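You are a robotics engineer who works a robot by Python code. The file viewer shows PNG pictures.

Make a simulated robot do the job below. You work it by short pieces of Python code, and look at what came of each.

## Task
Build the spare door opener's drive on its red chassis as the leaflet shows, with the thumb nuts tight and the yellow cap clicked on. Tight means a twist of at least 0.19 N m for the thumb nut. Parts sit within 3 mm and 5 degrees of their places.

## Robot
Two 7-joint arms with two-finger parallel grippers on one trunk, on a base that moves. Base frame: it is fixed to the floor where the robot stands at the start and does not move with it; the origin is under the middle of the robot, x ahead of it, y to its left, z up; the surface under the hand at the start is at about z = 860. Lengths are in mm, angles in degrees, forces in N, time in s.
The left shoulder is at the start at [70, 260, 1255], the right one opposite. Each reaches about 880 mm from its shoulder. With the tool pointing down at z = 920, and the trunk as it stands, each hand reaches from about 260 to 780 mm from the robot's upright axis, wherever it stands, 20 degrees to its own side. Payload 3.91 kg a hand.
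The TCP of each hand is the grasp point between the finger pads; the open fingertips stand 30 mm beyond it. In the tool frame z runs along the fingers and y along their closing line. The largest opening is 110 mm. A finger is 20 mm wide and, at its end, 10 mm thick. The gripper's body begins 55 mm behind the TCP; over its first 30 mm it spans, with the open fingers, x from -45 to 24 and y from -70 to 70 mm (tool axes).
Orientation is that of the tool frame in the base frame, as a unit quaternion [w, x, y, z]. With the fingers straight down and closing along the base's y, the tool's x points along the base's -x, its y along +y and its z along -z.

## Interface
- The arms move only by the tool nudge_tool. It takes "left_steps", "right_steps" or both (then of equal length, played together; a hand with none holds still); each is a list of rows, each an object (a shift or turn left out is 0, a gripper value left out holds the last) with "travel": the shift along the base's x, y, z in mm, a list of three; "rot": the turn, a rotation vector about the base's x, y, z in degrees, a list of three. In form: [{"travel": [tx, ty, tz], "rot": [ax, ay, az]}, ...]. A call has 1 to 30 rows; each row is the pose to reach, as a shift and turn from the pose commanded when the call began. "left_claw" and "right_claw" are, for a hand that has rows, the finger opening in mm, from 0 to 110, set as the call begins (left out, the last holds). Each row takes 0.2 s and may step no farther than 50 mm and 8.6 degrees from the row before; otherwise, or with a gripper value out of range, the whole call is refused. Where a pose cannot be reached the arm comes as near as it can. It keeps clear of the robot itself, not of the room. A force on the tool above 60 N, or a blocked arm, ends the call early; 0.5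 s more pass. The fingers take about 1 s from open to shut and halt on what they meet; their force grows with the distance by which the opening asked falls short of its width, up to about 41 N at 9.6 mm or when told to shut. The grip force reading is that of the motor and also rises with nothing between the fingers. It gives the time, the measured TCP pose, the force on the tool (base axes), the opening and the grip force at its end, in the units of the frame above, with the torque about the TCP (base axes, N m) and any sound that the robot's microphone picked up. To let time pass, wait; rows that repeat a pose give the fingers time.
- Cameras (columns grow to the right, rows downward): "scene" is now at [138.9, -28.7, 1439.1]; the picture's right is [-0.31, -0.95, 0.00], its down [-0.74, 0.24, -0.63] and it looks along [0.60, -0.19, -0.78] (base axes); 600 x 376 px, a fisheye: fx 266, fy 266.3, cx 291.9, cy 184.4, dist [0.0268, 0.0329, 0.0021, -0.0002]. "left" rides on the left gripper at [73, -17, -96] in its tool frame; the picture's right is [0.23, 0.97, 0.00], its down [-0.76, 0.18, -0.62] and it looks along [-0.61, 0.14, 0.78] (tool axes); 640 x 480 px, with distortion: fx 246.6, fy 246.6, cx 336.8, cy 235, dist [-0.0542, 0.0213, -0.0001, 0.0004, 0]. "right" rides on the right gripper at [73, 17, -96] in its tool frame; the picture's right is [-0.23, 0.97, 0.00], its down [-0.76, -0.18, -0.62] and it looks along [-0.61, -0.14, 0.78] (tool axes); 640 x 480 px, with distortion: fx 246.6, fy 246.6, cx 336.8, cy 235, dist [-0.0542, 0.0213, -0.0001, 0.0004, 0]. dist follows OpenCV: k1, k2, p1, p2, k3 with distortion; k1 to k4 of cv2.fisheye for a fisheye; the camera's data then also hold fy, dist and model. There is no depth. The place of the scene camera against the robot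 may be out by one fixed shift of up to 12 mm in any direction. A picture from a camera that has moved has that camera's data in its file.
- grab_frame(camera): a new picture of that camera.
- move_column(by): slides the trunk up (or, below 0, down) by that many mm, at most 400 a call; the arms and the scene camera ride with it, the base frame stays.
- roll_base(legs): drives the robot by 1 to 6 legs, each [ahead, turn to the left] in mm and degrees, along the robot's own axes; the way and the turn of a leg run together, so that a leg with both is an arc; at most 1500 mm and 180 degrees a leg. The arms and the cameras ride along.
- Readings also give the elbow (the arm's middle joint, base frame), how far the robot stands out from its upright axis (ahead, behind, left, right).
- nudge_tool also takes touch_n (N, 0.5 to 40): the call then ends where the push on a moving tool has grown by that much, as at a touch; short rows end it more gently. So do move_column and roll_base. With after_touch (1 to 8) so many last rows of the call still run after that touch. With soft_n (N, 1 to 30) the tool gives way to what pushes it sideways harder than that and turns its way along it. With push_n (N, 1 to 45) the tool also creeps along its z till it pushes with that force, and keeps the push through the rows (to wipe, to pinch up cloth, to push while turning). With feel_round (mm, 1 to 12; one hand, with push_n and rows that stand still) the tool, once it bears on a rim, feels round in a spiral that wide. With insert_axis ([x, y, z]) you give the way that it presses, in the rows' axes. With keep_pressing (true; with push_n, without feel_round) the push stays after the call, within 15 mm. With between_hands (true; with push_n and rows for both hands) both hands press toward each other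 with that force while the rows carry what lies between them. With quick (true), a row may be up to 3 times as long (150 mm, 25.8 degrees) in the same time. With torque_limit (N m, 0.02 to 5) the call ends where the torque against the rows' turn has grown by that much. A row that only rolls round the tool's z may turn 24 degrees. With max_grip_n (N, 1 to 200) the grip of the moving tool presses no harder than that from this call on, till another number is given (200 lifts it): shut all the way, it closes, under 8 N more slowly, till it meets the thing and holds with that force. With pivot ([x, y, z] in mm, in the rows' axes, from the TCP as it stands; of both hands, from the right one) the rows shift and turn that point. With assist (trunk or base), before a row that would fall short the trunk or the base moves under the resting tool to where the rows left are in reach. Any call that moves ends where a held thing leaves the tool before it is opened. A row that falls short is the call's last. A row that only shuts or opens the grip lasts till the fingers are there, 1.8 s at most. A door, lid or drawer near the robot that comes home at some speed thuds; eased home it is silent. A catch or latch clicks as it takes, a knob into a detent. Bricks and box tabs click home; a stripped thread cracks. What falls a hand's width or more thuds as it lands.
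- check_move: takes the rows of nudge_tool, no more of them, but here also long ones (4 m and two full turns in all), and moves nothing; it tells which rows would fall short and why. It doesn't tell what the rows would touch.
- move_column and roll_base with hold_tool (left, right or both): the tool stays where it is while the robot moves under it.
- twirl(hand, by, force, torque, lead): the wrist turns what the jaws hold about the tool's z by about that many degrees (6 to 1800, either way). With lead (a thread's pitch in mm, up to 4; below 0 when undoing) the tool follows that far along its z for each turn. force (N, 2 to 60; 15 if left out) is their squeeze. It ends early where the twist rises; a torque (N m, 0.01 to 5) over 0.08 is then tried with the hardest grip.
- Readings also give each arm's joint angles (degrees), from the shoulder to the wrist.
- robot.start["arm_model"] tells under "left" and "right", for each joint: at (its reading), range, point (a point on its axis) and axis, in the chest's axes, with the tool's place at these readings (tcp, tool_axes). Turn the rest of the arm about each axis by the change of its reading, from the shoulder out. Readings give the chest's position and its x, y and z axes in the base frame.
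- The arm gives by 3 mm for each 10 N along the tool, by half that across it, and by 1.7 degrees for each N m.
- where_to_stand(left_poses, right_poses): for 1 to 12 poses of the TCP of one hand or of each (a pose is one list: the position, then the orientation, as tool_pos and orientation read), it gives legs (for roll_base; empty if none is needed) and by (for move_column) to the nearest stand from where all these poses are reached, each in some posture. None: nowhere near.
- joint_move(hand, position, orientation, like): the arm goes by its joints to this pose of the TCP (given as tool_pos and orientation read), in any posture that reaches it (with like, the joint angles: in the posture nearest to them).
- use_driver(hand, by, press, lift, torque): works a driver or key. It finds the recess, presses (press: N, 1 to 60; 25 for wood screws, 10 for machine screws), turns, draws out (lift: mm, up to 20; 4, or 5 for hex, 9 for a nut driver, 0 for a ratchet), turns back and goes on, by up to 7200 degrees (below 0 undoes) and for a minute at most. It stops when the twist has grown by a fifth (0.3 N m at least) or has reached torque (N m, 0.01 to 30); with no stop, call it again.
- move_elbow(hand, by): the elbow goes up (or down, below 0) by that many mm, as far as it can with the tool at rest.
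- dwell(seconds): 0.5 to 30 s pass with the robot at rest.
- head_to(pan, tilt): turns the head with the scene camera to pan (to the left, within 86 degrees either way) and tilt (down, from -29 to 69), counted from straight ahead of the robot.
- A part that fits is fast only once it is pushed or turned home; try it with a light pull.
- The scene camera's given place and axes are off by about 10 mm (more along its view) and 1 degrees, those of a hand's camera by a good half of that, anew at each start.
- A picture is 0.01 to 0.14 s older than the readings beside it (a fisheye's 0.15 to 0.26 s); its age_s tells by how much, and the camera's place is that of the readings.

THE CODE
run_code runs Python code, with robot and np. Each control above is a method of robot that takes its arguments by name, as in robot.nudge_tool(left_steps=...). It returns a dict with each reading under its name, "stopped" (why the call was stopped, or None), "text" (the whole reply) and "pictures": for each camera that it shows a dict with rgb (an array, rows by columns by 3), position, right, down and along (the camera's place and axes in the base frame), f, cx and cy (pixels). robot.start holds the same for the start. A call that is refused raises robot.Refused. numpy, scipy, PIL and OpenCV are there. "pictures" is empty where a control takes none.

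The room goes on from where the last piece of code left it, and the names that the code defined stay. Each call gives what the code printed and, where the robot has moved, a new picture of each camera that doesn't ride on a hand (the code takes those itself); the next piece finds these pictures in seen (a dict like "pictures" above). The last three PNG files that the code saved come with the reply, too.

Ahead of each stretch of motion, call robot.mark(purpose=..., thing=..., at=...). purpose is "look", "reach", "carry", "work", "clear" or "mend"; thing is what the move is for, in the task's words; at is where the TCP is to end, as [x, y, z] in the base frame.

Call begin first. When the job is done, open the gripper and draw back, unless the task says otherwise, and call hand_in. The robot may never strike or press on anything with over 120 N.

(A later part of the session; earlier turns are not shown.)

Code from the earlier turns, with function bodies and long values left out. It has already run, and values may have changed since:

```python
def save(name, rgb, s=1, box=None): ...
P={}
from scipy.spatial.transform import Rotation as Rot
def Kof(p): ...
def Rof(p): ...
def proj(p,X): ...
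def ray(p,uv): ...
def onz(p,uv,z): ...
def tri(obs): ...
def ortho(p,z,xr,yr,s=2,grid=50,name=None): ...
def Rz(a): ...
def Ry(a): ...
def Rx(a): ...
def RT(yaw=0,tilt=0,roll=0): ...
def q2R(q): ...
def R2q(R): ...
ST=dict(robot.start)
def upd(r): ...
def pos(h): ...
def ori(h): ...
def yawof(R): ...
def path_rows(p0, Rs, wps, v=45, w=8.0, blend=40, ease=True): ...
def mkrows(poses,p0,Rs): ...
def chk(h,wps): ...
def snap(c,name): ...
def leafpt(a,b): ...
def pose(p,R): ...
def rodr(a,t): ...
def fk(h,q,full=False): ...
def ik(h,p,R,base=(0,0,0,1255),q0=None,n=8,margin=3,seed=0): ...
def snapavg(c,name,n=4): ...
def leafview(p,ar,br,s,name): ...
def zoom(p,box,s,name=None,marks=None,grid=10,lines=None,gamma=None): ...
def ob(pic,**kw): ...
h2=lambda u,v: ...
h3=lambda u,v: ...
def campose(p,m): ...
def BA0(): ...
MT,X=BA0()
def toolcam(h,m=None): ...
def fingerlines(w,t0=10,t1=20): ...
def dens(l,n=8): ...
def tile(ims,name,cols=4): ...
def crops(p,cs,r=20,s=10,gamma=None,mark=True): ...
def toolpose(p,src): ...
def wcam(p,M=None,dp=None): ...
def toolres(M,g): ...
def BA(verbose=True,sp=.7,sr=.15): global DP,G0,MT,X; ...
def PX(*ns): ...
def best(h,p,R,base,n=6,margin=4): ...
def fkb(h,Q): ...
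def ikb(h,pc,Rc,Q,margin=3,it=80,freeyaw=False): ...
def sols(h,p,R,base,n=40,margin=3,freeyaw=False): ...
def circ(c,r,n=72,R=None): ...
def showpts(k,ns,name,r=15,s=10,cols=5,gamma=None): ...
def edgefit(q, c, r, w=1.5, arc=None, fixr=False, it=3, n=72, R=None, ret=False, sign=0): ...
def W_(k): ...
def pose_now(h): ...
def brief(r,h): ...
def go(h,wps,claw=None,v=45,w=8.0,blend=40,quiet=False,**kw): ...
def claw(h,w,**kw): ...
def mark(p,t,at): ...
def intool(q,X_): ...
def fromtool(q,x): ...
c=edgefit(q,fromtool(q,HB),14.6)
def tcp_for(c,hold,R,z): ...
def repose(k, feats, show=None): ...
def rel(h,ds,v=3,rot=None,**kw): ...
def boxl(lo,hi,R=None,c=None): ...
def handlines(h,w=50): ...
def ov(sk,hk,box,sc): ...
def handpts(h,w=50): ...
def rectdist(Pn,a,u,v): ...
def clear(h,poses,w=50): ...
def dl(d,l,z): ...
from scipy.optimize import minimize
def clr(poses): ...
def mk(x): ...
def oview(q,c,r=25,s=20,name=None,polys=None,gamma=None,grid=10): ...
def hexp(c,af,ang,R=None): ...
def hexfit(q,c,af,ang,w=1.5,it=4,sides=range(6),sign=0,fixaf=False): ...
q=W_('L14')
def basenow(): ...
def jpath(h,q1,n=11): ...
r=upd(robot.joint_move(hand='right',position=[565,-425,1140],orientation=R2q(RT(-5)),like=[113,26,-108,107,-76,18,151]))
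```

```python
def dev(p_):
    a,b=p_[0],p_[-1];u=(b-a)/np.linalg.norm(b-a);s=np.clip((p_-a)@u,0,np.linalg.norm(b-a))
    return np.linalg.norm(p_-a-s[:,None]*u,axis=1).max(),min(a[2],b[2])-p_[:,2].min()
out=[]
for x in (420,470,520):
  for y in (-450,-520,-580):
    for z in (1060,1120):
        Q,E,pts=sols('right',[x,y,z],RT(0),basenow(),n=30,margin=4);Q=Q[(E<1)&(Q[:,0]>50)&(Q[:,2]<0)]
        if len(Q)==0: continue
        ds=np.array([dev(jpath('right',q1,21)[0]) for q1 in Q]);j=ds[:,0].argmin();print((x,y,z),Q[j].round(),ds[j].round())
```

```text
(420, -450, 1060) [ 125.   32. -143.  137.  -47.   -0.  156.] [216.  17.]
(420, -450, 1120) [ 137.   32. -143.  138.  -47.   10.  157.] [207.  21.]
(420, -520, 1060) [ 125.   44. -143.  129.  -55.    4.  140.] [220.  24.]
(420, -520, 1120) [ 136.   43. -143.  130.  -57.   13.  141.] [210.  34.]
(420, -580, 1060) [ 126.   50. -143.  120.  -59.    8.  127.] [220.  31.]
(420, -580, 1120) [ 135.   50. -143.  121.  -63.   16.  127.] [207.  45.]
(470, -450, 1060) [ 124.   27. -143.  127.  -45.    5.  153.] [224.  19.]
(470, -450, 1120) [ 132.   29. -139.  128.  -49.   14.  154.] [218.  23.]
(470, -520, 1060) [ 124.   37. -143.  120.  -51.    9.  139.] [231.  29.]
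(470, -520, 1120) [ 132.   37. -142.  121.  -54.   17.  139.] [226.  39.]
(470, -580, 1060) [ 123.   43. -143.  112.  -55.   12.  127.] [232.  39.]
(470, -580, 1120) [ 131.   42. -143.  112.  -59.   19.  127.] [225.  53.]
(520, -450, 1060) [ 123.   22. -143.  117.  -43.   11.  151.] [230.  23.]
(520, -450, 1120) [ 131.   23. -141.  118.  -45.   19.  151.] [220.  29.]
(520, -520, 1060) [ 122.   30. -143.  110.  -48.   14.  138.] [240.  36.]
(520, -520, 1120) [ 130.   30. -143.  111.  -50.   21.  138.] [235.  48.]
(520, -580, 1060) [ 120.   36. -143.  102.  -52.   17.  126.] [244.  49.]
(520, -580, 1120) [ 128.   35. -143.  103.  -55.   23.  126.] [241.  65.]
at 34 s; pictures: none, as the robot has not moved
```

```python
def cost(q1):
    p_,pts,z_=jpath('right',q1,21);d,s=dev(p_);tl=np.degrees(np.arccos(-z_[-1,2]))
    return 3*max(0,d-180)+3*max(0,s-35)+tl*1.0+np.linalg.norm(p_[-1]-[540,-440,1130])*.15+max(0,1070-p_[:,2].min())+abs(q1[6]-150)*.1
bnds=[(85,160),(5,70),(-140,-80),(60,136),(-80,0),(-60,60),(120,165)]
for st in ([125,32,-135,125,-50,10,150],[100,50,-100,130,-70,20,150]):
    rs=minimize(cost,st,method='Nelder-Mead',bounds=bnds,options=dict(maxfev=3000));q1=rs.x;p_,pts,z_=jpath('right',q1);print(q1.round(),rs.fun,dev(p_));print(np.c_[p_,pts[:,3],z_*100].round())
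```

```text
code43:3: RuntimeWarning: invalid value encountered in arccos
  p_,pts,z_=jpath('right',q1,21);d,s=dev(p_);tl=np.degrees(np.arccos(-z_[-1,2]))
[ 138.   13. -133.  135.  -38.   16.  150.] 20.46917191082207 (np.float64(179.91280355732292), np.float64(0.6708079553052357))
[[ 471. -519. 1298.  219. -552. 1592.    0.    0. -100.]
 [ 401. -601. 1310.  102. -582. 1571.   18.    5.  -98.]
 [ 351. -636. 1278.   16. -608. 1507.   35.   15.  -93.]
 [ 347. -628. 1225.  -20. -633. 1419.   48.   30.  -82.]
 [ 386. -580. 1183.   -1. -657. 1335.   54.   48.  -69.]
 [ 443. -502. 1167.   65. -677. 1280.   50.   65.  -57.]
 [ 485. -408. 1172.  158. -683. 1271.   36.   76.  -54.]
 [ 497. -321. 1176.  252. -669. 1311.   18.   77.  -61.]
 [ 487. -270. 1166.  325. -630. 1389.    3.   64.  -77.]
 [ 473. -273. 1147.  361. -563. 1485.   -2.   37.  -93.]
 [ 468. -331. 1147.  357. -473. 1577.    1.    1. -100.]]
[ 129.   15. -112.  136.  -56.   19.  164.] 26.260328686014272 (np.float64(179.9999999781905), np.float64(0.0))
[[ 471. -519. 1298.  219. -552. 1592.    0.    0. -100.]
 [ 402. -596. 1312.  107. -582. 1572.   16.    4.  -99.]
 [ 350. -631. 1285.   23. -607. 1511.   31.   14.  -94.]
 [ 339. -626. 1237.  -17. -632. 1427.   44.   28.  -85.]
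 [ 370. -586. 1194.   -4. -656. 1343.   50.   45.  -74.]
 [ 421. -518. 1175.   55. -675. 1283.   47.   61.  -64.]
 [ 466. -433. 1177.  143. -683. 1264.   35.   72.  -60.]
 [ 486. -348. 1186.  239. -672. 1291.   19.   73.  -65.]
 [ 482. -286. 1183.  319. -639. 1358.    4.   62.  -79.]
 [ 470. -267. 1169.  369. -579. 1447.   -2.   36.  -93.]
 [ 463. -296. 1161.  382. -495. 1538.    0.   -0. -100.]]
at 34 s; pictures: none, as the robot has not moved
```

```python
q1=np.array([136,13,-133,135,-38,14,160.]);b=basenow();p_,R_=fk('right',q1);pe=Rz(b[2]).apply(p_)+[b[0],b[1],b[3]];Re=Rz(b[2])*Rot.from_matrix(R_);print(pe,yawof(Re),dev(jpath('right',q1,21)[0]))
mark('reach','shaft',[611,-396,945])
r=upd(robot.joint_move(hand='right',position=pe.tolist(),orientation=R2q(Re),like=q1.tolist()));brief(r,'right')
snapavg('right','R2')
rr=chk('right',[([600,-392,1050],RT(5)),([611,-396,1012],RT(5))])
if rr.get('every row is in reach') is not None:
    go('right',[([600,-392,1050],RT(5)),([611,-396,1012],RT(5))],claw=44,v=35)
snapavg('right','R3');q=W_('R3')
zoom(q,(0,0,640,330),2.5,'a.png',grid=20,marks=proj(q,np.array(list(X.values()))))
zoom(q,(290,110,390,220),10,'b.png')
q=W_('R2');zoom(q,(0,0,640,330),2.5,'c.png',grid=20,marks=proj(q,np.array(list(X.values()))))
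```

```text
[ 468.14 -329.99 1136.42] 16.461707990030913 (np.float64(182.70696958148653), np.float64(4.223427055841057))
Traceback (most recent call last):
  File "code44", line 4, in <module>
    r=upd(robot.joint_move(hand='right',position=pe.tolist(),orientation=R2q(Re),like=q1.tolist()));brief(r,'right')
          ~~~~~~~~~~~~~~~~^^^^^^^^^^^^^^^^^^^^^^^^^^^^^^^^^^^^^^^^^^^^^^^^^^^^^^^^^^^^^^^^^^^^^^^^
Refused: it found no way there; nothing moved
at 34 s; pictures: scene
```

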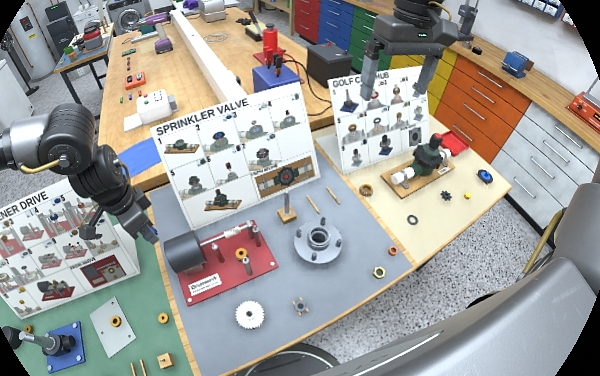

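```python
for tp_,yw in (([565,-425,1140],-5),([468,-330,1136],16),([610,-396,1100],5),([520,-330,1100],10),([480,-380,1250],10)):
    Q,E,pts=sols('right',tp_,RT(yw),basenow(),n=300,margin=1);U=np.unique((Q[E<1]/20).round()*20,axis=0);print(tp_);print(U)
print(robot.joint_move.__doc__)
```

```text
[565, -425, 1140]
[[ 100.   20. -100.  100.  -80.   20.  140.]
 [ 120.   20. -140.  120.  -40.   20.  160.]
 [ 120.   20. -120.  100.  -80.   20.  160.]
 [ 120.   20. -120.  100.  -60.   20.  160.]
 [ 120.   20. -100.  100.  -80.   20.  140.]
 [ 120.   20. -100.  100.  -80.   20.  160.]
 [ 140.   20. -140.  120.  -40.   20.  160.]]
[468, -330, 1136]
[[ 100.   20. -100.  140.  -80.   20.  160.]
 [ 120.   20. -120.  140.  -60.   20.  160.]
 [ 120.   20. -100.  140.  -80.   20.  160.]
 [ 120.   20. -100.  140.  -60.   20.  160.]
 [ 140.    0. -140.  140.  -40.   20.  160.]
 [ 140.    0. -140.  140.  -20.   20.  160.]
 [ 140.   20. -140.  140.  -40.   20.  160.]
 [ 140.   20. -120.  140.  -40.   20.  160.]]
[610, -396, 1100]
[[ 100.   20. -100.  100.  -80.   20.  140.]
 [ 120.    0. -140.  100.  -40.   20.  140.]
 [ 120.   20. -140.  100.  -60.   20.  140.]
 [ 120.   20. -120.  100.  -60.   20.  140.]]
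[520, -330, 1100]
[[ 100.   20. -100.  120.  -80.    0.  160.]
 [ 100.   20. -100.  120.  -80.   20.  160.]
 [ 120.    0. -140.  120.  -40.   20.  160.]
 [ 120.   20. -120.  120.  -60.   20.  160.]
 [ 120.   20. -120.  120.  -40.   20.  160.]]
[480, -380, 1250]
[[ 120.   20. -100.  120.  -80.   40.  160.]
 [ 120.   40. -100.  120.  -80.   40.  160.]
 [ 140.   20. -140.  120.  -40.   40.  160.]
 [ 140.   20. -120.  120.  -60.   40.  160.]
 [ 140.   20. -100.  120.  -80.   40.  160.]
 [ 140.   20. -100.  120.  -60.   40.  160.]
 [ 160.   20. -140.  120.  -40.   40.  160.]]
None
at 34 s; pictures: none, as the robot has not moved
```

```python
cands=[([590,-400,1110],0),([520,-330,1110],10),([468,-330,1136],16),([565,-425,1140],-5),([480,-380,1120],10),([430,-400,1120],10),([440,-300,1110],25),([480,-380,1200],10),([480,-380,1250],10),([420,-520,1120],0),([400,-600,1120],-10),([350,-620,1120],-20)]
ok=False
for tp_,yw in cands:
    Q,E,pts=sols('right',tp_,RT(yw),basenow(),n=60,margin=4);oth=((E<1)&~((Q[:,0]>50)&(Q[:,2]<0))).any();Q=Q[(E<1)&(Q[:,0]>50)&(Q[:,2]<0)]
    if len(Q)==0: continue
    Q=Q[np.argsort(Q[:,2])]
    for like in ([] if oth else [None])+[Q[0],Q[len(Q)//2],Q[-1]]:
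        try:
            kw={} if like is None else {'like':like.tolist()}
            r=upd(robot.joint_move(hand='right',position=tp_,orientation=R2q(RT(yw)),**kw));ok=True;break
        except robot.Refused as ex: print(tp_,None if like is None else like.round(),ex)
    if ok: break
if ok:
    brief(r,'right');snapavg('right','R2');q=W_('R2');zoom(q,(0,0,640,330),2.5,'c.png',grid=20,marks=proj(q,np.array(list(X.values()))))
```

```text
[590, -400, 1110] None it found no way there; nothing moved
[590, -400, 1110] [ 126.   11. -139.  106.  -43.   24.  155.] it found no way there; nothing moved
[590, -400, 1110] [ 112.   20. -113.  103.  -71.   17.  147.] it found no way there; nothing moved
[590, -400, 1110] [ 106.   22. -103.  102.  -80.   13.  145.] it found no way there; nothing moved
[520, -330, 1110] None it found no way there; nothing moved
[520, -330, 1110] [ 130.    8. -134.  124.  -39.   15.  162.] it found no way there; nothing moved
[520, -330, 1110] [ 118.   16. -115.  124.  -62.   13.  160.] it found no way there; nothing moved
[520, -330, 1110] [106.  20. -98. 123. -80.  11. 159.] it found no way there; nothing moved
[468, -330, 1136] None it found no way there; nothing moved
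[468, -330, 1136] [ 139.    9. -137.  135.  -34.   14.  161.] it found no way there; nothing moved
[468, -330, 1136] [ 137.   11. -133.  135.  -38.   14.  161.] it found no way there; nothing moved
[468, -330, 1136] [109.  23. -93. 135. -80.  15. 163.] it found no way there; nothing moved
[565, -425, 1140] None it found no way there; nothing moved
[565, -425, 1140] [ 130.   17. -138.  110.  -45.   25.  157.] it found no way there; nothing moved
[565, -425, 1140] [ 115.   26. -111.  108.  -74.   19.  151.] it found no way there; nothing moved
[565, -425, 1140] [ 111.   27. -104.  107.  -80.   17.  150.] it found no way there; nothing moved
[480, -380, 1120] None it found no way there; nothing moved
[480, -380, 1120] [ 132.   19. -135.  131.  -44.   13.  157.] it found no way there; nothing moved
[480, -380, 1120] [ 122.   26. -119.  131.  -61.   13.  157.] it found no way there; nothing moved
[480, -380, 1120] [109.  30. -98. 131. -80.  13. 156.] it found no way there; nothing moved
right t 35.9 pos [ 431.3 -398.5 1120.2] yaw 10.2 z [0.003, -0.002] F [0.0, -0.6, -0.7] T [0.01, 0.01, 0.03] w 109.8 gf 0.1 J [-59, 147, 64, 141, -66, 11, 159] stop None
at 36 s; pictures: scene, c.png
```

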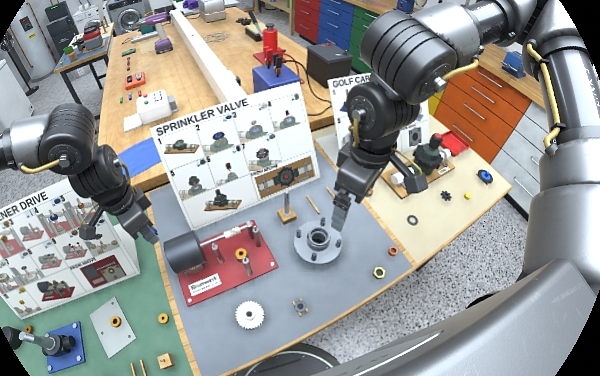

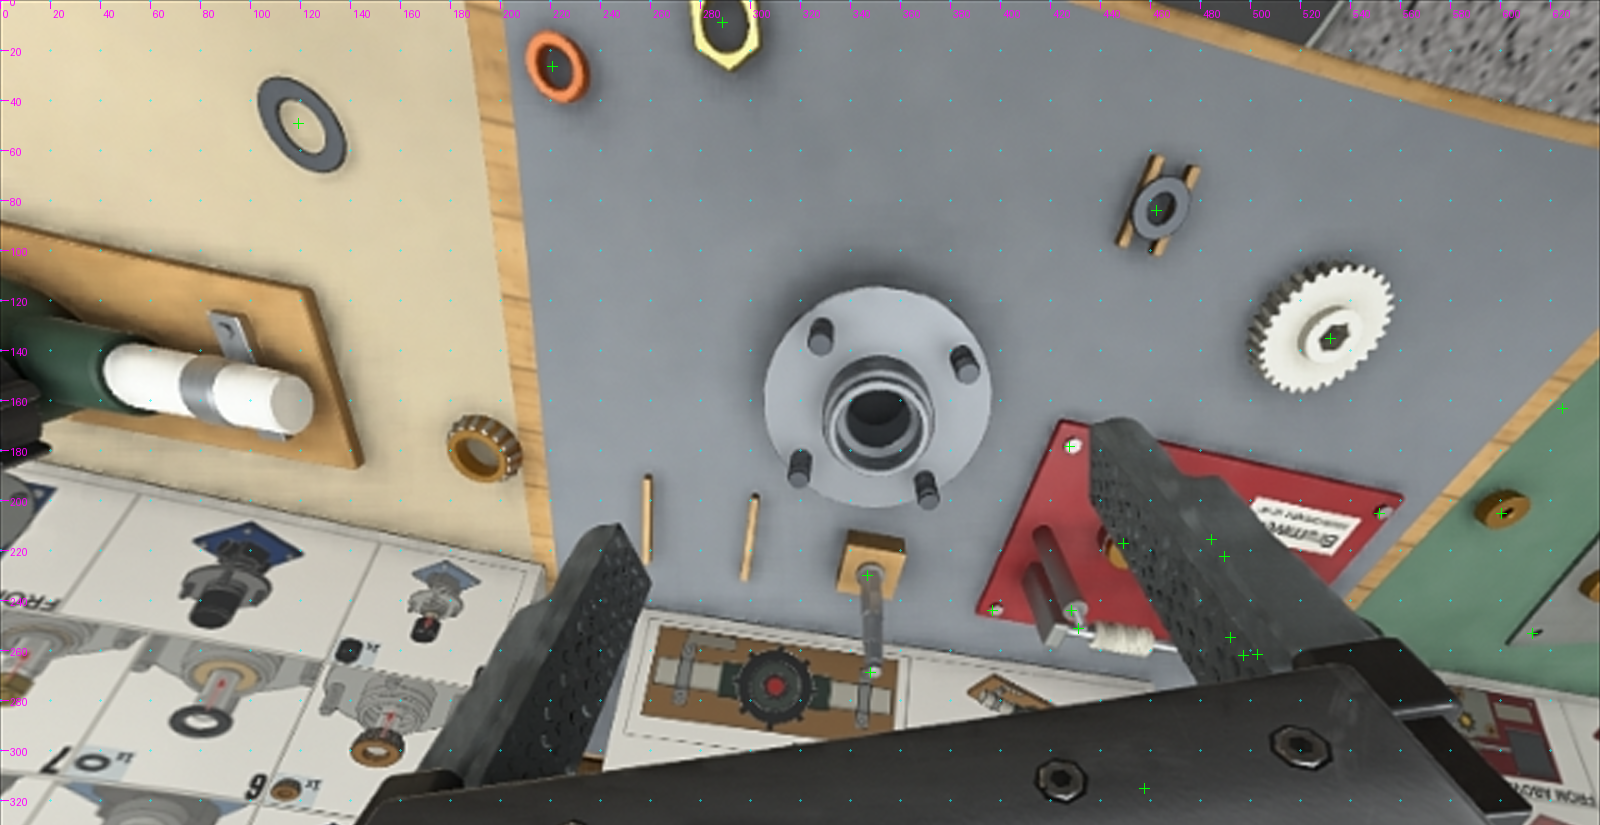

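```python
def jp2(h,q0,q1,n=21):
    b=basenow();Q=np.linspace(q0,q1,n);p,R,pts,_=fkb(h,Q);Rb=Rz(b[2]).as_matrix();o=np.array([b[0],b[1],b[3]])
    return p@Rb.T+o,pts@Rb.T+o,(Rb@R)[:,:,2]
def dev2(p_): return np.linalg.norm(p_-np.linspace(p_[0],p_[-1],len(p_)),axis=1).max(),min(p_[0,2],p_[-1,2])-p_[:,2].min()
qs=np.array([-27.9,146.6,41.5,111.6,-66.1,42.5,155.3])
for q1 in ([139,9,-137,135,-34,14,161],[136,13,-133,135,-38,14,160],[109,23,-93,135,-80,15,163]): print(dev2(jp2('right',qs,q1)[0]),dev(jp2('right',qs,q1)[0]))
qn=np.array(ST['right_joint angles'])
for tp_,yw in cands[:5]+[([560,-380,1090],5),([500,-300,1090],20),([440,-300,1110],25)]:
    Q,E,pts=sols('right',tp_,RT(yw),basenow(),n=60,margin=4);Q=Q[(E<1)&(Q[:,0]>50)&(Q[:,2]<0)]
    if len(Q)==0: continue
    Q=Q[np.argsort(Q[:,2])]
    for q1 in (Q[0],Q[len(Q)//2],Q[-1]):
        p_,pts,z_=jp2('right',qn,q1);print(tp_,q1.round(),np.round(dev2(p_)),np.round(dev(p_)),'tilt',np.degrees(np.arccos(np.clip(-z_[:,2],-1,1))).max().round())
print(np.c_[p_,pts[:,3],z_*100][::2].round())
```

```text
(np.float64(206.2877641655154), np.float64(6.658630999309253)) (np.float64(178.7268140037018), np.float64(6.658630999309253))
(np.float64(209.45880620305527), np.float64(4.268849024098245)) (np.float64(181.75247261748342), np.float64(4.268849024098245))
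(np.float64(232.24202689341809), np.float64(11.416382091173546)) (np.float64(206.0421840656097), np.float64(11.416382091173546))
[590, -400, 1110] [ 126.   11. -139.  106.  -43.   24.  155.] [239.  50.] [215.  50.] tilt 54.0
[590, -400, 1110] [ 112.   20. -113.  103.  -71.   17.  147.] [276.  67.] [248.  67.] tilt 41.0
[590, -400, 1110] [ 106.   22. -103.  102.  -80.   13.  145.] [288.  72.] [260.  72.] tilt 37.0
[520, -330, 1110] [ 130.    8. -134.  124.  -39.   15.  162.] [222.  13.] [193.  13.] tilt 57.0
[520, -330, 1110] [ 118.   16. -115.  124.  -62.   13.  160.] [246.  30.] [214.  30.] tilt 46.0
[520, -330, 1110] [106.  20. -98. 123. -80.  11. 158.] [266.  46.] [230.  46.] tilt 38.0
[468, -330, 1136] [ 139.    9. -137.  135.  -34.   14.  161.] [200.   0.] [182.   0.] tilt 59.0
[468, -330, 1136] [ 137.   11. -133.  135.  -38.   14.  161.] [204.   0.] [185.   0.] tilt 57.0
[468, -330, 1136] [109.  23. -93. 135. -80.  15. 163.] [243.  27.] [218.  27.] tilt 38.0
[565, -425, 1140] [ 130.   17. -138.  110.  -45.   25.  157.] [230.  42.] [217.  42.] tilt 52.0
[565, -425, 1140] [ 115.   26. -111.  108.  -74.   19.  151.] [266.  54.] [250.  54.] tilt 39.0
[565, -425, 1140] [ 111.   27. -104.  107.  -80.   17.  150.] [273.  57.] [257.  57.] tilt 36.0
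[480, -380, 1120] [ 132.   19. -135.  131.  -44.   13.  157.] [211.  23.] [198.  23.] tilt 51.0
[480, -380, 1120] [ 122.   26. -119.  131.  -61.   13.  157.] [228.  32.] [216.  32.] tilt 42.0
[480, -380, 1120] [109.  30. -99. 131. -80.  13. 156.] [247.  44.] [231.  44.] tilt 34.0
[560, -380, 1090] [ 126.   11. -139.  114.  -40.   18.  156.] [231.  29.] [206.  29.] tilt 55.0
[560, -380, 1090] [ 111.   21. -114.  112.  -68.   13.  150.] [265.  45.] [236.  45.] tilt 41.0
[560, -380, 1090] [ 104.   23. -101.  111.  -80.    9.  148.] [281.  54.] [251.  54.] tilt 36.0
[500, -300, 1090] [ 131.    2. -137.  128.  -33.   10.  159.] [214.   9.] [183.   9.] tilt 61.0
[500, -300, 1090] [ 117.   12. -116.  128.  -59.    9.  158.] [242.  13.] [205.  13.] tilt 48.0
[500, -300, 1090] [103.  16. -97. 128. -80.   8. 157.] [265.  35.] [224.  35.] tilt 39.0
Traceback (most recent call last):
  File "code47", line 15, in <module>
    print(np.c_[p_,pts[:,3],z_*100][::2].round())
          ~~~~~^^^^^^^^^^^^^^^^^^^^
ValueError: all the input array dimensions except for the concatenation axis must match exactly, but along dimension 0, the array at index 0 has size 21 and the array at index 1 has size 60
at 36 s; pictures: none, as the robot has not moved
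```

```python
def tiltof(z_): return np.degrees(np.arccos(np.clip(-z_[...,2],-1,1)))
for lim in (180,160):
    def cost(q1):
        p_,pts,z_=jp2('right',qn,q1);d,s=dev2(p_)
        return 5*max(0,d-lim)+3*max(0,s-30)+tiltof(z_[-1])*1.0+np.linalg.norm(p_[-1]-[560,-390,1100])*.15+max(0,1070-p_[:,2].min())+abs(q1[6]-155)*.1
    bnds=[(60,160),(-15,80),(-140,-40),(60,140),(-80,20),(-60,60),(120,165)]
    for st in ([135,10,-133,135,-38,14,160],[100,50,-100,130,-70,20,150]):
        rs=minimize(cost,st,method='Nelder-Mead',bounds=bnds,options=dict(maxfev=3000));q1=rs.x;p_,pts,z_=jp2('right',qn,q1);print(lim,q1.round(),rs.fun,dev2(p_));print(np.c_[p_,pts[:,3],z_*100][::4].round())
```

```text
180 [ 160.    5. -140.  139.  -19.   28.  155.] 31.040941293219433 (np.float64(179.9999999997682), np.float64(0.0))
[[ 430. -399. 1119.  329. -595. 1474.   -0.   -0. -100.]
 [ 367. -536. 1183.   75. -635. 1491.   28.    7.  -96.]
 [ 397. -477. 1181.   10. -662. 1320.   58.   49.  -65.]
 [ 456. -306. 1239.  186. -680. 1268.   32.   87.  -38.]
 [ 420. -193. 1232.  337. -598. 1456.  -10.   70.  -71.]
 [ 427. -301. 1219.  273. -382. 1661.   -1.   -1. -100.]]
180 [ 160.    7. -140.  140.  -20.   27.  155.] 30.449584090170124 (np.float64(179.99999999999864), np.float64(0.0))
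[[ 430. -399. 1119.  329. -595. 1474.   -0.   -0. -100.]
 [ 366. -537. 1183.   76. -634. 1492.   27.    6.  -96.]
 [ 394. -480. 1179.    8. -661. 1324.   57.   48.  -66.]
 [ 454. -311. 1235.  180. -681. 1269.   33.   86.  -39.]
 [ 421. -200. 1230.  331. -604. 1453.   -9.   70.  -71.]
 [ 425. -307. 1220.  270. -393. 1660.   -1.   -1. -100.]]
160 [ 160.   -6. -140.  140.  -14.   44.  121.] 65.10213756376542 (np.float64(159.99999999989433), np.float64(0.0))
[[ 430. -399. 1119.  329. -595. 1474.   -0.   -0. -100.]
 [ 362. -522. 1178.   68. -640. 1478.   26.   15.  -95.]
 [ 396. -439. 1188.   24. -666. 1294.   51.   65.  -56.]
 [ 421. -257. 1257.  229. -671. 1257.    5.   95.  -30.]
 [ 352. -167. 1230.  381. -558. 1467.  -45.   58.  -68.]
 [ 359. -288. 1207.  303. -314. 1657.  -38.  -15.  -91.]]
160 [ 160.   -5. -140.  140.  -15.   45.  126.] 64.60118313613003 (np.float64(160.00000000020958), np.float64(0.0))
[[ 430. -399. 1119.  329. -595. 1474.   -0.   -0. -100.]
 [ 361. -522. 1179.   69. -639. 1480.   26.   15.  -95.]
 [ 393. -441. 1187.   22. -666. 1298.   51.   64.  -57.]
 [ 420. -263. 1255.  223. -673. 1259.    6.   95.  -30.]
 [ 354. -173. 1232.  374. -564. 1465.  -44.   58.  -68.]
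 [ 358. -290. 1211.  299. -324. 1658.  -38.  -13.  -91.]]
at 36 s; pictures: none, as the robot has not moved
```

```python
goal=np.array([611,-396,1030.])
def plen(p_): return np.linalg.norm(np.diff(p_,axis=0),axis=1).sum()
def cost2(x):
    a,pa,za=jp2('right',qn,x[:7],13);b,pb,zb=jp2('right',x[:7],x[7:],13);c=0
    for p_ in (a,b):
        d,s=dev2(p_);c+=plen(p_)+5*max(0,d-130)+3*max(0,s-25)+2*max(0,1050-p_[:,2].min())
    return c+np.linalg.norm(b[-1]-goal)*1.15+150*(plen(za)+plen(zb))+5*tiltof(zb[-1])+.3*abs(x[6]-150)+.3*abs(x[13]-150)
bnds=[(-60,150),(20,140),(-140,140),(40,140),(-80,80),(-100,100),(100,168)]+[(70,150),(-10,70),(-140,-60),(60,138),(-80,0),(-60,60),(120,165)]
bestr=None
for st in ([-50,90,40,130,-70,0,150],[30,90,-30,130,-70,0,150],[80,90,-80,130,-70,0,150],[30,80,-30,140,-50,-20,150]):
    rs=minimize(cost2,st+[112,22,-113,115,-70,13,152],method='L-BFGS-B',bounds=bnds,options=dict(maxfun=4000));print(rs.fun,rs.x.round())
    if bestr is None or rs.fun<bestr.fun: bestr=rs
x=bestr.x
for a,b in ((qn,x[:7]),(x[:7],x[7:])):
    p_,pts,z_=jp2('right',a,b,9);print(dev2(p_));print(np.c_[p_,pts[:,3],z_*100].round())
```

```text
726.6085650489937 [-40.  95.  33. 140. -39.   7. 150.  76.  70. -71. 138. -68.  -0. 150.]
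726.6114015726309 [-40.  95.  33. 140. -39.   7. 150.  76.  70. -71. 138. -68.  -0. 150.]
726.609587211448 [-40.  95.  33. 140. -39.   7. 150.  76.  70. -71. 138. -68.  -0. 150.]
726.607926167065 [-40.  95.  33. 140. -40.   7. 150.  76.  70. -71. 138. -68.  -0. 150.]
(np.float64(23.164879884119966), np.float64(0.0))
[[ 430. -399. 1119.  329. -595. 1474.   -0.   -0. -100.]
 [ 424. -418. 1120.  290. -618. 1471.    3.    6. -100.]
 [ 417. -434. 1120.  250. -637. 1464.    8.   13.  -99.]
 [ 411. -447. 1119.  210. -653. 1452.   13.   20.  -97.]
 [ 405. -457. 1118.  170. -664. 1436.   20.   26.  -94.]
 [ 399. -465. 1116.  131. -671. 1416.   27.   32.  -91.]
 [ 396. -469. 1114.   94. -674. 1392.   35.   38.  -85.]
 [ 393. -472. 1112.   60. -673. 1364.   44.   42.  -79.]
 [ 393. -472. 1110.   30. -668. 1333.   53.   46.  -71.]]
(np.float64(30.734515001072047), np.float64(6.101659900015193))
[[ 393. -472. 1110.   30. -668. 1333.   53.   46.  -71.]
 [ 385. -486. 1104.   15. -664. 1320.   54.   42.  -73.]
 [ 383. -491. 1097.    9. -662. 1301.   55.   41.  -73.]
 [ 385. -490. 1090.   13. -662. 1282.   54.   41.  -73.]
 [ 392. -483. 1084.   27. -665. 1265.   53.   41.  -74.]
 [ 402. -474. 1080.   49. -670. 1254.   50.   42.  -76.]
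 [ 412. -466. 1079.   78. -675. 1253.   47.   41.  -78.]
 [ 422. -463. 1080.  108. -681. 1264.   42.   38.  -82.]
 [ 429. -468. 1085.  137. -685. 1286.   38.   32.  -87.]]
at 36 s; pictures: none, as the robot has not moved
```

```python
def cost1(q1):
    b,pb,zb=jp2('right',qn,q1,17);d,s=dev2(b)
    return plen(b)+5*max(0,d-130)+3*max(0,s-25)+2*max(0,1050-b[:,2].min())+np.linalg.norm(b[-1]-goal)+150*plen(zb)+3*tiltof(zb[-1])+.3*abs(q1[6]-150)
rs=minimize(cost1,[76,65,-71,138,-68,0,150],method='L-BFGS-B',bounds=[(65,150),(-10,68),(-140,-60),(60,138),(-80,0),(-60,60),(120,165)]);q1=rs.x
p_,pts,z_=jp2('right',qn,q1,9);print(rs.fun,q1.round(),dev2(p_));print(np.c_[p_,pts[:,3],z_*100].round())
def fkw(h,q1):
    b=basenow();p_,R_=fk(h,q1);return Rz(b[2]).apply(p_)+[b[0],b[1],b[3]],Rz(b[2])*Rot.from_matrix(R_)
pe,Re=fkw('right',q1)
Q=q1[None].copy();b=basenow()
for p_,R_ in path_rows(pe,Re,[(goal,RT(5))],v=30,w=5):
    Q,E,_=ikb('right',Rz(-b[2]).apply(p_-[b[0],b[1],b[3]]),(Rz(-b[2])*R_).as_matrix(),Q,1,20);print(Q.round(),E.round(1))
```

```text
1287.4963222197164 [ 74.  68. -60. 138. -18.  60. 149.] (np.float64(130.00000000222607), np.float64(0.0))
[[ 430. -399. 1119.  329. -595. 1474.   -0.   -0. -100.]
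 [ 402. -460. 1155.  232. -614. 1516.    2.    3. -100.]
 [ 373. -488. 1182.  135. -624. 1520.   10.   15.  -98.]
 [ 353. -489. 1199.   55. -632. 1488.   22.   34.  -91.]
 [ 349. -470. 1213.    5. -640. 1431.   34.   55.  -77.]
 [ 354. -437. 1232.   -7. -652. 1365.   38.   74.  -55.]
 [ 360. -396. 1259.   20. -666. 1308.   28.   90.  -33.]
 [ 358. -353. 1288.   76. -678. 1277.    7.   98.  -18.]
 [ 346. -313. 1314.  148. -684. 1282.  -21.   97.  -13.]]
[[ 75.  67. -61. 137. -22.  60. 147.]] [0.]
[[ 78.  66. -62. 135. -29.  58. 143.]] [0.]
[[ 80.  64. -63. 134. -36.  56. 140.]] [0.]
[[ 82.  62. -65. 132. -43.  54. 137.]] [0.]
[[ 85.  60. -67. 131. -48.  51. 135.]] [0.]
[[ 86.  58. -69. 129. -53.  47. 133.]] [0.]
[[ 88.  56. -71. 127. -58.  44. 131.]] [0.]
[[ 89.  53. -73. 126. -61.  40. 130.]] [0.]
[[ 90.  51. -75. 124. -65.  36. 130.]] [0.]
[[ 91.  48. -77. 122. -68.  32. 130.]] [0.]
[[ 92.  45. -79. 120. -70.  28. 130.]] [0.]
[[ 92.  42. -82. 117. -73.  24. 130.]] [0.]
[[ 93.  39. -84. 115. -75.  20. 131.]] [0.]
[[ 93.  36. -86. 112. -77.  16. 131.]] [0.]
[[ 93.  32. -89. 109. -78.  13. 132.]] [0.]
[[ 93.  29. -91. 105. -80.   9. 133.]] [0.]
[[ 93.  25. -94. 101. -81.   6. 133.]] [0.]
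[[ 93.  21. -96.  96. -82.   3. 134.]] [0.]
[[ 92.  19. -98.  93. -83.   2. 134.]] [0.]
at 36 s; pictures: none, as the robot has not moved
```

```python
mark('reach','shaft',[611,-396,945])
for q1 in ([-38,94,32,138,-39,7,150],[78,66,-73,136,-68,0,150]):
    pe,Re=fkw('right',np.array(q1,float))
    r=upd(robot.joint_move(hand='right',position=pe.tolist(),orientation=R2q(Re),like=[float(a) for a in q1]));brief(r,'right')
rr=chk('right',[([600,-398,1050],RT(5)),([611,-396,1012],RT(5))]);print(rr.keys())
```

```text
right t 38.5 pos [ 405.3 -488.  1116.5] yaw -38.1 z [0.566, 0.435] F [0.0, 0.5, 0.3] T [0.02, 0.01, -0.03] w 109.8 gf 0.1 J [-40, 94, 34, 138, -39, 7, 150] stop None
right t 42.9 pos [ 448.5 -457.  1084.2] yaw -18.7 z [0.362, 0.336] F [0.0, -0.6, 0.0] T [-0.03, 0.0, 0.03] w 109.8 gf 0.1 J [-63, 117, 52, 136, -43, -1, 149] stop None
right hand would fall short: row 1, 2 (row 1: joint 1, 2 at its end (1 is at the shoulder); short by 68.0 mm and 14.0 degrees; another posture of the arm reaches the last pose; with assist the robot looks for a place from which the rows are in reach)
dict_keys(['stopped', 'text', 'right hand would fall short', 'pictures'])
at 43 s; pictures: scene
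```

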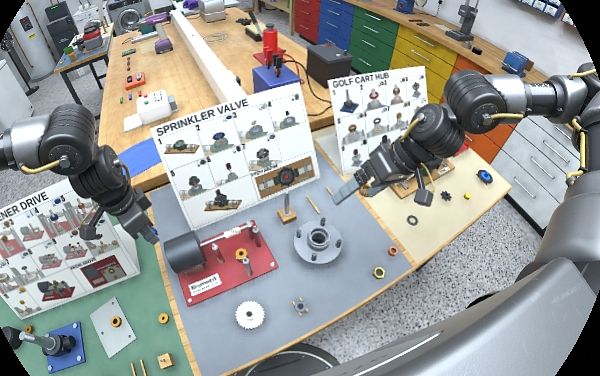

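```python
print(r['text'])
qn=np.array(ST['right_joint angles'])
for tp_,R_ in (([590,-400,1110],RT(0)),([520,-330,1110],RT(10)),([520,-330,1090],RT(35,25,-45)),([560,-380,1070],RT(35,25,-45)),([500,-330,1090],RT(45,35,-55)),([480,-300,1100],RT(55,45,-65))):
    Q,E,pts=sols('right',tp_,R_,basenow(),n=200,margin=0);oth=((E<3)&~((Q[:,0]>40)&(Q[:,2]<0)));print(tp_,'other',np.unique((Q[oth]/30).round()*30,axis=0).tolist());Q=Q[(E<1)&(Q[:,0]>40)&(Q[:,2]<0)]
    if len(Q)==0: continue
    Q=Q[np.argsort(Q[:,2])]
    for q1 in Q[np.linspace(0,len(Q)-1,4).astype(int)]:
        p_,pts,z_=jp2('right',qn,q1);print('   ',q1.round(),np.round(dev2(p_)),np.round(dev(p_)),'tilt',tiltof(z_).max().round())
```

```text
time_s: 42.9
left_tool_pos: [705.6, -70.6, 1032.6]
left_orientation: [0.016, 0.677, 0.736, -0.018]
left_contact_force: [-0.7, -0.2, -0.5]
left_wrist_torque: [0.0, -0.01, 0.0]
left_grip_width: 32.5
left_grip_force: 23.0
left_joint angles: [101.0, 28.6, -111.0, 112.6, -69.2, 2.1, 112.3]
left_elbow: [735.9, 164.0, 1368.4]
right_tool_pos: [445.5, -455.3, 1083.2]
right_orientation: [0.162, 0.128, 0.958, 0.198]
right_contact_force: [0.0, -0.6, 0.0]
right_wrist_torque: [-0.03, 0.0, 0.03]
right_grip_width: 109.8
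right_grip_force: 0.1
right_joint angles: [-62.8, 117.1, 52.5, 135.5, -42.9, -0.9, 148.6]
right_elbow: [168.5, -680.1, 1388.0]
trunk travel left (down, up): [-824.0, 116.0]
robot x, y, heading: [188.4, -40.7, -25.0]
stands out: [542.0, 284.0, 488.0, 661.0]
chest position: [186.2, -40.7, 1315.1]
chest axes: [[0.9081, -0.4188, 0.0], [0.4188, 0.9081, 0.0003], [-0.0001, -0.0003, 1.0]]
head pan, tilt: [-17.9, 51.0]
[590, -400, 1110] other []
    [ 126.   11. -139.  106.  -43.   24.  155.] [157.  50.] [153.  50.] tilt 63.0
    [ 109.   21. -108.  103.  -75.   15.  146.] [190.  72.] [152.  72.] tilt 48.0
    [103.  22. -99. 101. -84.  11. 144.] [203.  80.] [164.  80.] tilt 44.0
    [103.  22. -99. 101. -84.  11. 144.] [204.  80.] [164.  80.] tilt 44.0
[520, -330, 1110] other []
    [ 130.    7. -136.  124.  -38.   15.  162.] [163.  12.] [138.  12.] tilt 68.0
    [ 114.   17. -111.  123.  -67.   13.  159.] [154.  32.] [118.  32.] tilt 55.0
    [103.  20. -95. 122. -83.  11. 158.] [173.  47.] [131.  47.] tilt 48.0
    [103.  20. -94. 122. -84.  10. 158.] [174.  48.] [132.  48.] tilt 47.0
[520, -330, 1090] other []
    [ 129.   17. -147.  135.  -16.  -14.  172.] [145.   9.] [120.   9.] tilt 69.0
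    [ 129.   17. -147.  135.  -16.  -14.  172.] [145.   9.] [120.   9.] tilt 69.0
    [ 129.   17. -147.  135.  -16.  -14.  172.] [145.   9.] [120.   9.] tilt 69.0
    [ 127.   20. -143.  135.  -20.  -14.  172.] [131.  11.] [106.  11.] tilt 66.0
[560, -380, 1070] other [[-60.0, 150.0, 60.0, 120.0, -30.0, -0.0, 150.0]]
    [ 122.   26. -143.  124.  -22.   -7.  162.] [138.  20.] [108.  20.] tilt 62.0
    [  97.   39. -102.  123.  -58.   -9.  157.] [175.  36.] [136.  36.] tilt 45.0
    [ 76.  38. -70. 122. -82. -12. 155.] [203.  51.] [157.  51.] tilt 37.0
    [ 75.  37. -68. 122. -84. -12. 155.] [204.  52.] [159.  52.] tilt 37.0
[500, -330, 1090] other [[-60.0, 150.0, 30.0, 150.0, -30.0, -30.0, 150.0], [-60.0, 150.0, 30.0, 150.0, -0.0, -30.0, 150.0], [-60.0, 150.0, 60.0, 150.0, -30.0, -30.0, 150.0], [120.0, -30.0, 150.0, 150.0, 60.0, -0.0, 150.0], [120.0, -30.0, 150.0, 150.0, 90.0, -0.0, 150.0]]
    [ 122.   32. -144.  139.  -13.  -16.  160.] [125.   7.] [91.  7.] tilt 66.0
    [  97.   45. -101.  139.  -49.  -15.  164.] [153.  18.] [111.  18.] tilt 50.0
    [ 72.  43. -64. 140. -76. -12. 166.] [173.  32.] [125.  32.] tilt 43.0
    [ 66.  40. -55. 140. -84. -11. 167.] [178.  37.] [129.  37.] tilt 41.0
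[480, -300, 1100] other [[-60.0, 150.0, 30.0, 150.0, -0.0, -0.0, 150.0], [120.0, -30.0, 150.0, 150.0, 90.0, -0.0, 150.0]]
    [ 120.   36. -147.  141.   -1.  -14.  153.] [120.   0.] [82.  0.] tilt 71.0
    [  97.   49. -108.  142.  -33.  -13.  158.] [144.   5.] [97.  5.] tilt 58.0
    [ 67.  48. -63. 143. -63. -10. 162.] [163.  17.] [109.  17.] tilt 50.0
    [ 52.  39. -38. 144. -84.  -7. 164.] [175.  29.] [120.  29.] tilt 47.0
at 43 s; pictures: none, as the robot has not moved
```

```python
mark('reach','shaft',[611,-396,945]);ok=False
for tp_,R_,like in (([530,-340,1105],RT(10),[122,13,-125,122,-51,15,160]),([520,-330,1110],RT(10),[122,12,-123,124,-52,14,160]),([490,-310,1110],RT(20),[120,13,-118,131,-54,12,160])):
    try:
        r=upd(robot.joint_move(hand='right',position=tp_,orientation=R2q(R_),like=like));brief(r,'right');ok=True;break
    except robot.Refused as ex: print(tp_,ex)
```

```text
right t 49.5 pos [ 532.  -340.  1104.6] yaw 10.1 z [0.001, 0.0] F [-0.7, -0.2, 0.7] T [0.03, 0.03, 0.01] w 109.8 gf 0.0 J [122, 14, -125, 121, -52, 14, 158] stop None
at 50 s; pictures: scene
```

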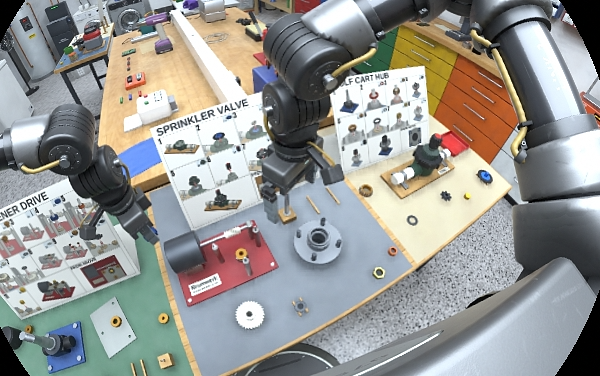

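```python
snapavg('right','R2b')
go('right',[([606,-392,1035],RT(3)),([610.5,-396,1005],RT(3))],claw=44,v=35,blend=20)
snapavg('right','R3',8);q=W_('R3')
zoom(q,(0,0,640,330),2.5,'a.png',grid=20,marks=proj(q,np.array(list(X.values()))))
im1=zoom(q,(310,130,370,215),12)
q=W_('R2b');c=proj(q,X['shB']);tile([im1,zoom(q,(c[0]-35,c[1]-15,c[0]+25,c[1]+70),12)],'b.png',2)
```

```text
right t 51.1 pos [ 611.2 -396.7 1005.1] yaw 3.2 z [-0.001, -0.002] F [-0.1, 0.0, 0.1] T [-0.01, 0.01, -0.02] w 44.3 gf 0.1 J [105, 14, -126, 97, -57, 10, 143] stop None
at 51 s; pictures: scene, a.png, b.png
```

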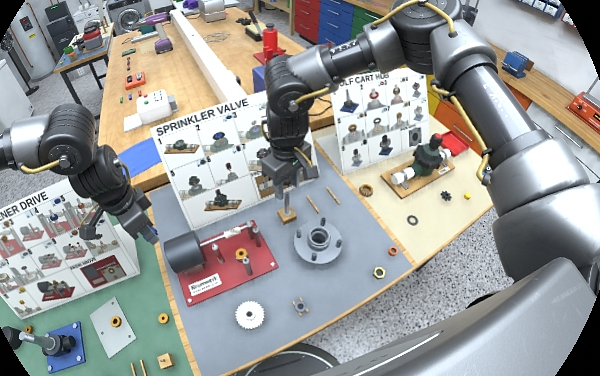

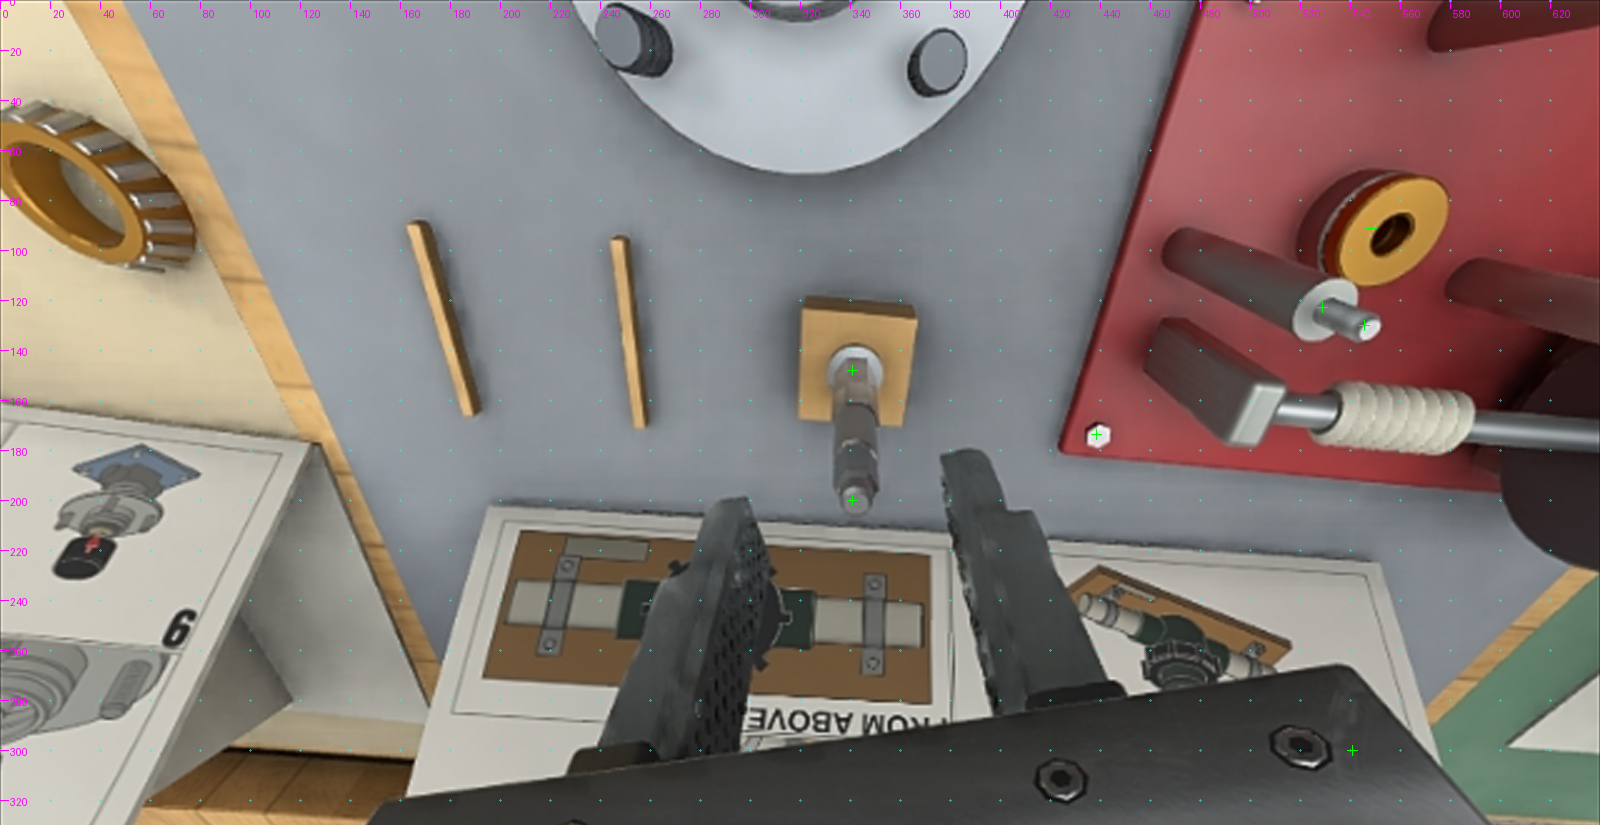

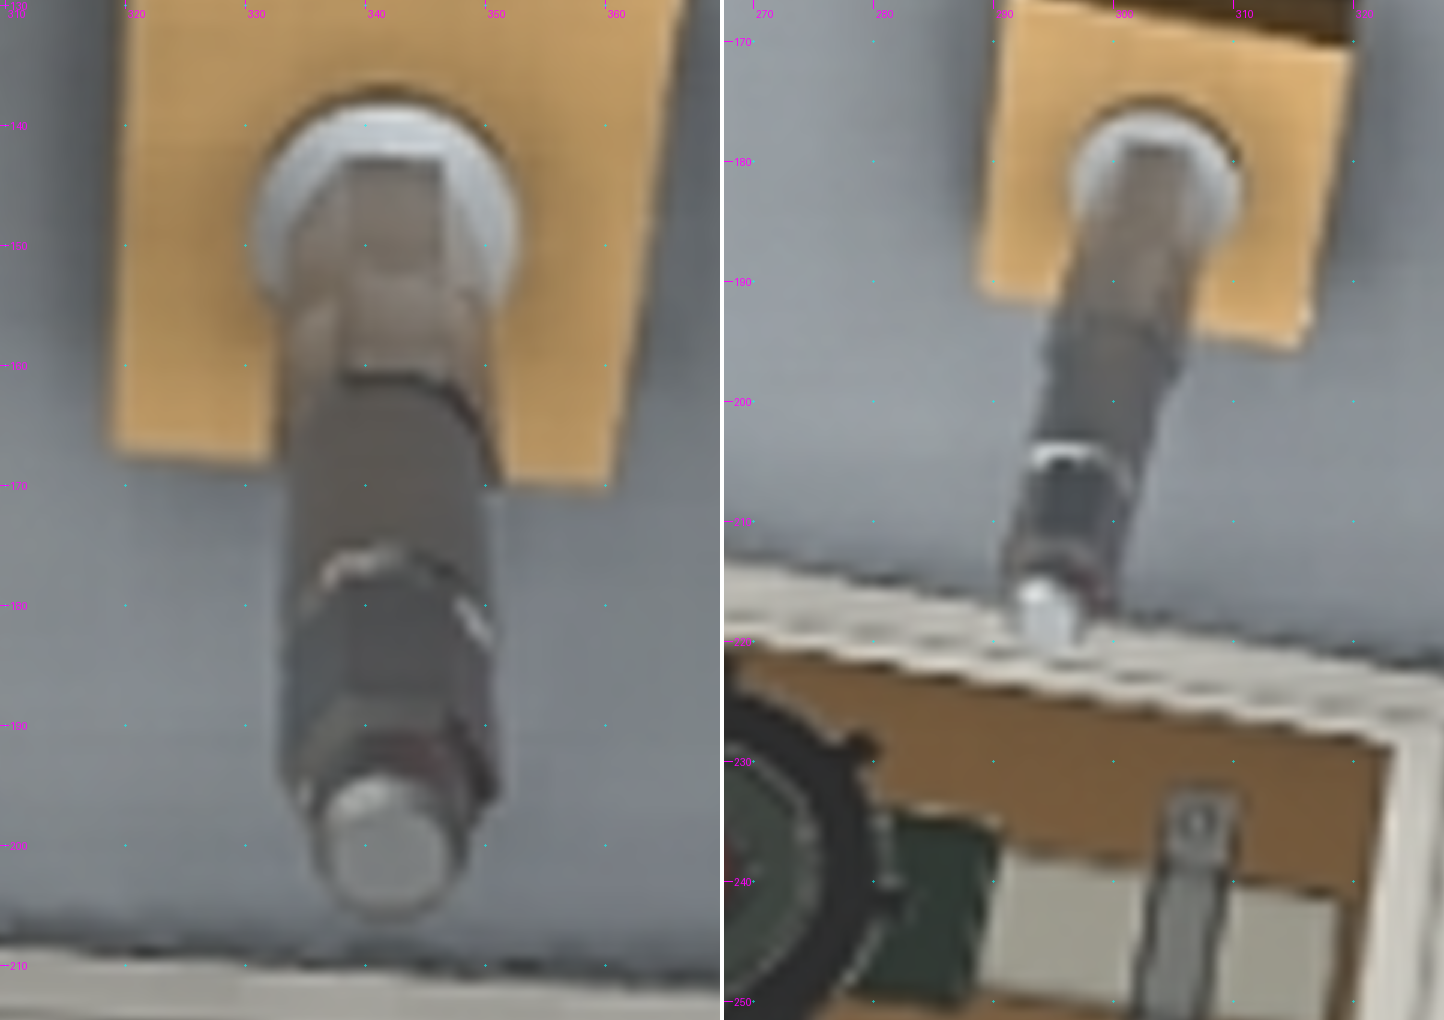

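```python
q=W_('R3')
cb=edgefit(q,X['boss']+[0,0,8],14.3,w=2.5);print(cb);cp=edgefit(q,X['pR'],7.08,w=2,arc=[(90,350)],fixr=True);print(cp)
cc=edgefit(q,X['shB'],9,w=2,arc=[(70,270)]);print(cc)
q2=W_('R2b');cc2=edgefit(q2,X['shB'],9,w=2,arc=[(50,250)]);print(cc2)
ql=W_('L10');cl=edgefit(ql,onz(ql,(337.9,134.6),886.2),14.3,w=1.5);print(cl);pl_=edgefit(ql,onz(ql,(411.3,143),944.8),7.08,w=1.5,arc=[(20,300)],fixr=True);pf_=edgefit(ql,onz(ql,(304,92),944.8),7.08,w=1.5,fixr=True)
ob('R3',bu=proj(q,cb[0]),pR=proj(q,cp[0]),shB=proj(q,cc[0]),shT=(341.9,200.5),bBR=(439,174),sR=(547.7,130.4))
ob('R2b',shB=proj(q2,cc2[0]),shT=(294.8,217.9))
ob('L10',bu=proj(ql,cl[0]),pL=proj(ql,pl_[0]),pF=proj(ql,pf_[0]),sF=(301.3,96.4),sL=(416.6,151.1))
BA(sp=1.0,sr=.12);PX('boss','bu','pR','pF','pL','sF','shB','shT')
q=W_('R3');ax=X['shB'].copy();dirc=q['position']-ax;dirc[2]=0;dirc/=np.linalg.norm(dirc)
for v_,r_ in ((160.6,6),(175.5,5.9),(187.5,4.5),(190.5,3.8)):
    zs=np.arange(880,975,.25);vv=proj(q,np.c_[np.tile((ax+dirc*r_)[:2],(len(zs),1)),zs])[:,1];print(v_,np.interp(v_,vv,zs))
for uv in ((338.2,142.7),(346.5,142.7)):
    d=onz(q,uv,X['shB'][2])-X['shB'];print(d,np.linalg.norm(d),np.degrees(np.arctan2(d[1],d[0])))
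```

```text
(array([ 594.1 , -224.6 ,  886.17]), 14.34, 0.08)
(array([ 592.74, -278.37,  944.8 ]), 7.08, 0.04)
(array([ 611.69, -395.47,  880.02]), 9.92, 0.03)
(array([ 611.04, -395.48,  880.02]), 9.88, 0.07)
(array([ 592.01, -228.01,  886.2 ]), 14.24, 0.06)
cost 48.83142832322618
tool res [ 0.1 -0.3 -0.6  0.1 -0.3  0.2  0.   0.9  0.   0.3 -0.2 -0.3  0.2 -0.5
 -0.  -0.   0.   0.2 -0.1  1.   0.5  0.8  0.1 -1.3 -0.2 -1.1 -0.3 -0.4
  0.4  0.3  0.1  0.9 -0.1 -0.3 -0.  -0.2  1.3  0.3 -1.5  0.2 -0.4  0.1]
right0 rms 0.19 worst blue [-0.07  0.75] dp [ 0.29 -0.52  0.71  0.03 -0.14 -0.15]
scene0 rms 0.20 worst shB [ 0.09 -0.48] dp [-0.37 -0.04 -0.63  0.03 -0.01 -0.01]
left0 rms 0.18 worst sL [-0.69  0.44] dp [-0.75 -0.24 -0.19 -0.04  0.09 -0.01]
L2 rms 0.09 worst bFL [0.21 0.02] dp [-0.31 -0.09  0.29  0.03 -0.   -0.04]
L1 rms 0.02 worst bBL [ 0.   -0.03] dp [-0.1  -0.21 -0.1  -0.    0.   -0.01]
L7 rms 0.16 worst bFR [ 0.06 -0.36] dp [ 0.22 -0.01 -1.08  0.02  0.01  0.05]
R1 rms 0.11 worst org [0.3  0.08] dp [ 0.15  0.23 -0.37 -0.   -0.   -0.01]
S2 rms 0.17 worst blue [0.1  0.57] dp [ 0.27  0.02  0.81 -0.02  0.03  0.  ]
L8 rms 0.12 worst boss [0.16 0.24] dp [ 0.57  1.07  0.72 -0.08 -0.1   0.01]
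R3 rms 0.17 worst sR [-0.28  0.32] dp [-0.58 -0.4  -0.62 -0.01  0.07 -0.01]
R2b rms 0.24 worst shT [-0.26  0.24] dp [-0.04 -0.66  0.42 -0.    0.02 -0.01]
L10 rms 0.12 worst sF [-0.14  0.23] dp [ 0.78  2.08  0.39  0.02 -0.02  0.07]
{'scene': array([-6.43, -1.94, 12.87,  0.4 ,  0.86, -0.21]), 'left': array([-1.57,  4.63, -2.87, -0.81,  0.2 , -0.72]), 'right': array([-0.19, -1.16,  0.53,  0.25, -0.63, -0.14])} [ 23.15 -62.23  24.72  45.07  24.43   6.4  -85.84   9.61  30.05]
sd [[1.47 2.27 1.36 0.2  0.13 0.11]
 [0.22 0.55 0.58 0.14 0.08 0.05]
 [0.21 0.55 0.57 0.13 0.08 0.06]]
boss [ 592.99 -225.7   878.32]
bu [ 592.93 -225.83  886.59]
pR [ 591.77 -278.97  944.68]
pF [ 545.22 -212.89  944.72]
pL [ 617.99 -178.44  944.79]
sF [ 545.22 -212.91  960.28]
shB [ 610.38 -395.92  880.11]
shT [ 610.64 -395.91  970.02]
160.6 922.3517540190663
175.5 948.1347213325204
187.5 962.4186381328142
190.5 964.9874838622118
[-6.28 -1.86  0.  ] 6.546071411065987 -163.51232363047222
[-5.02  5.32  0.  ] 7.314398187673267 133.28607211086972
at 51 s; pictures: none, as the robot has not moved
```

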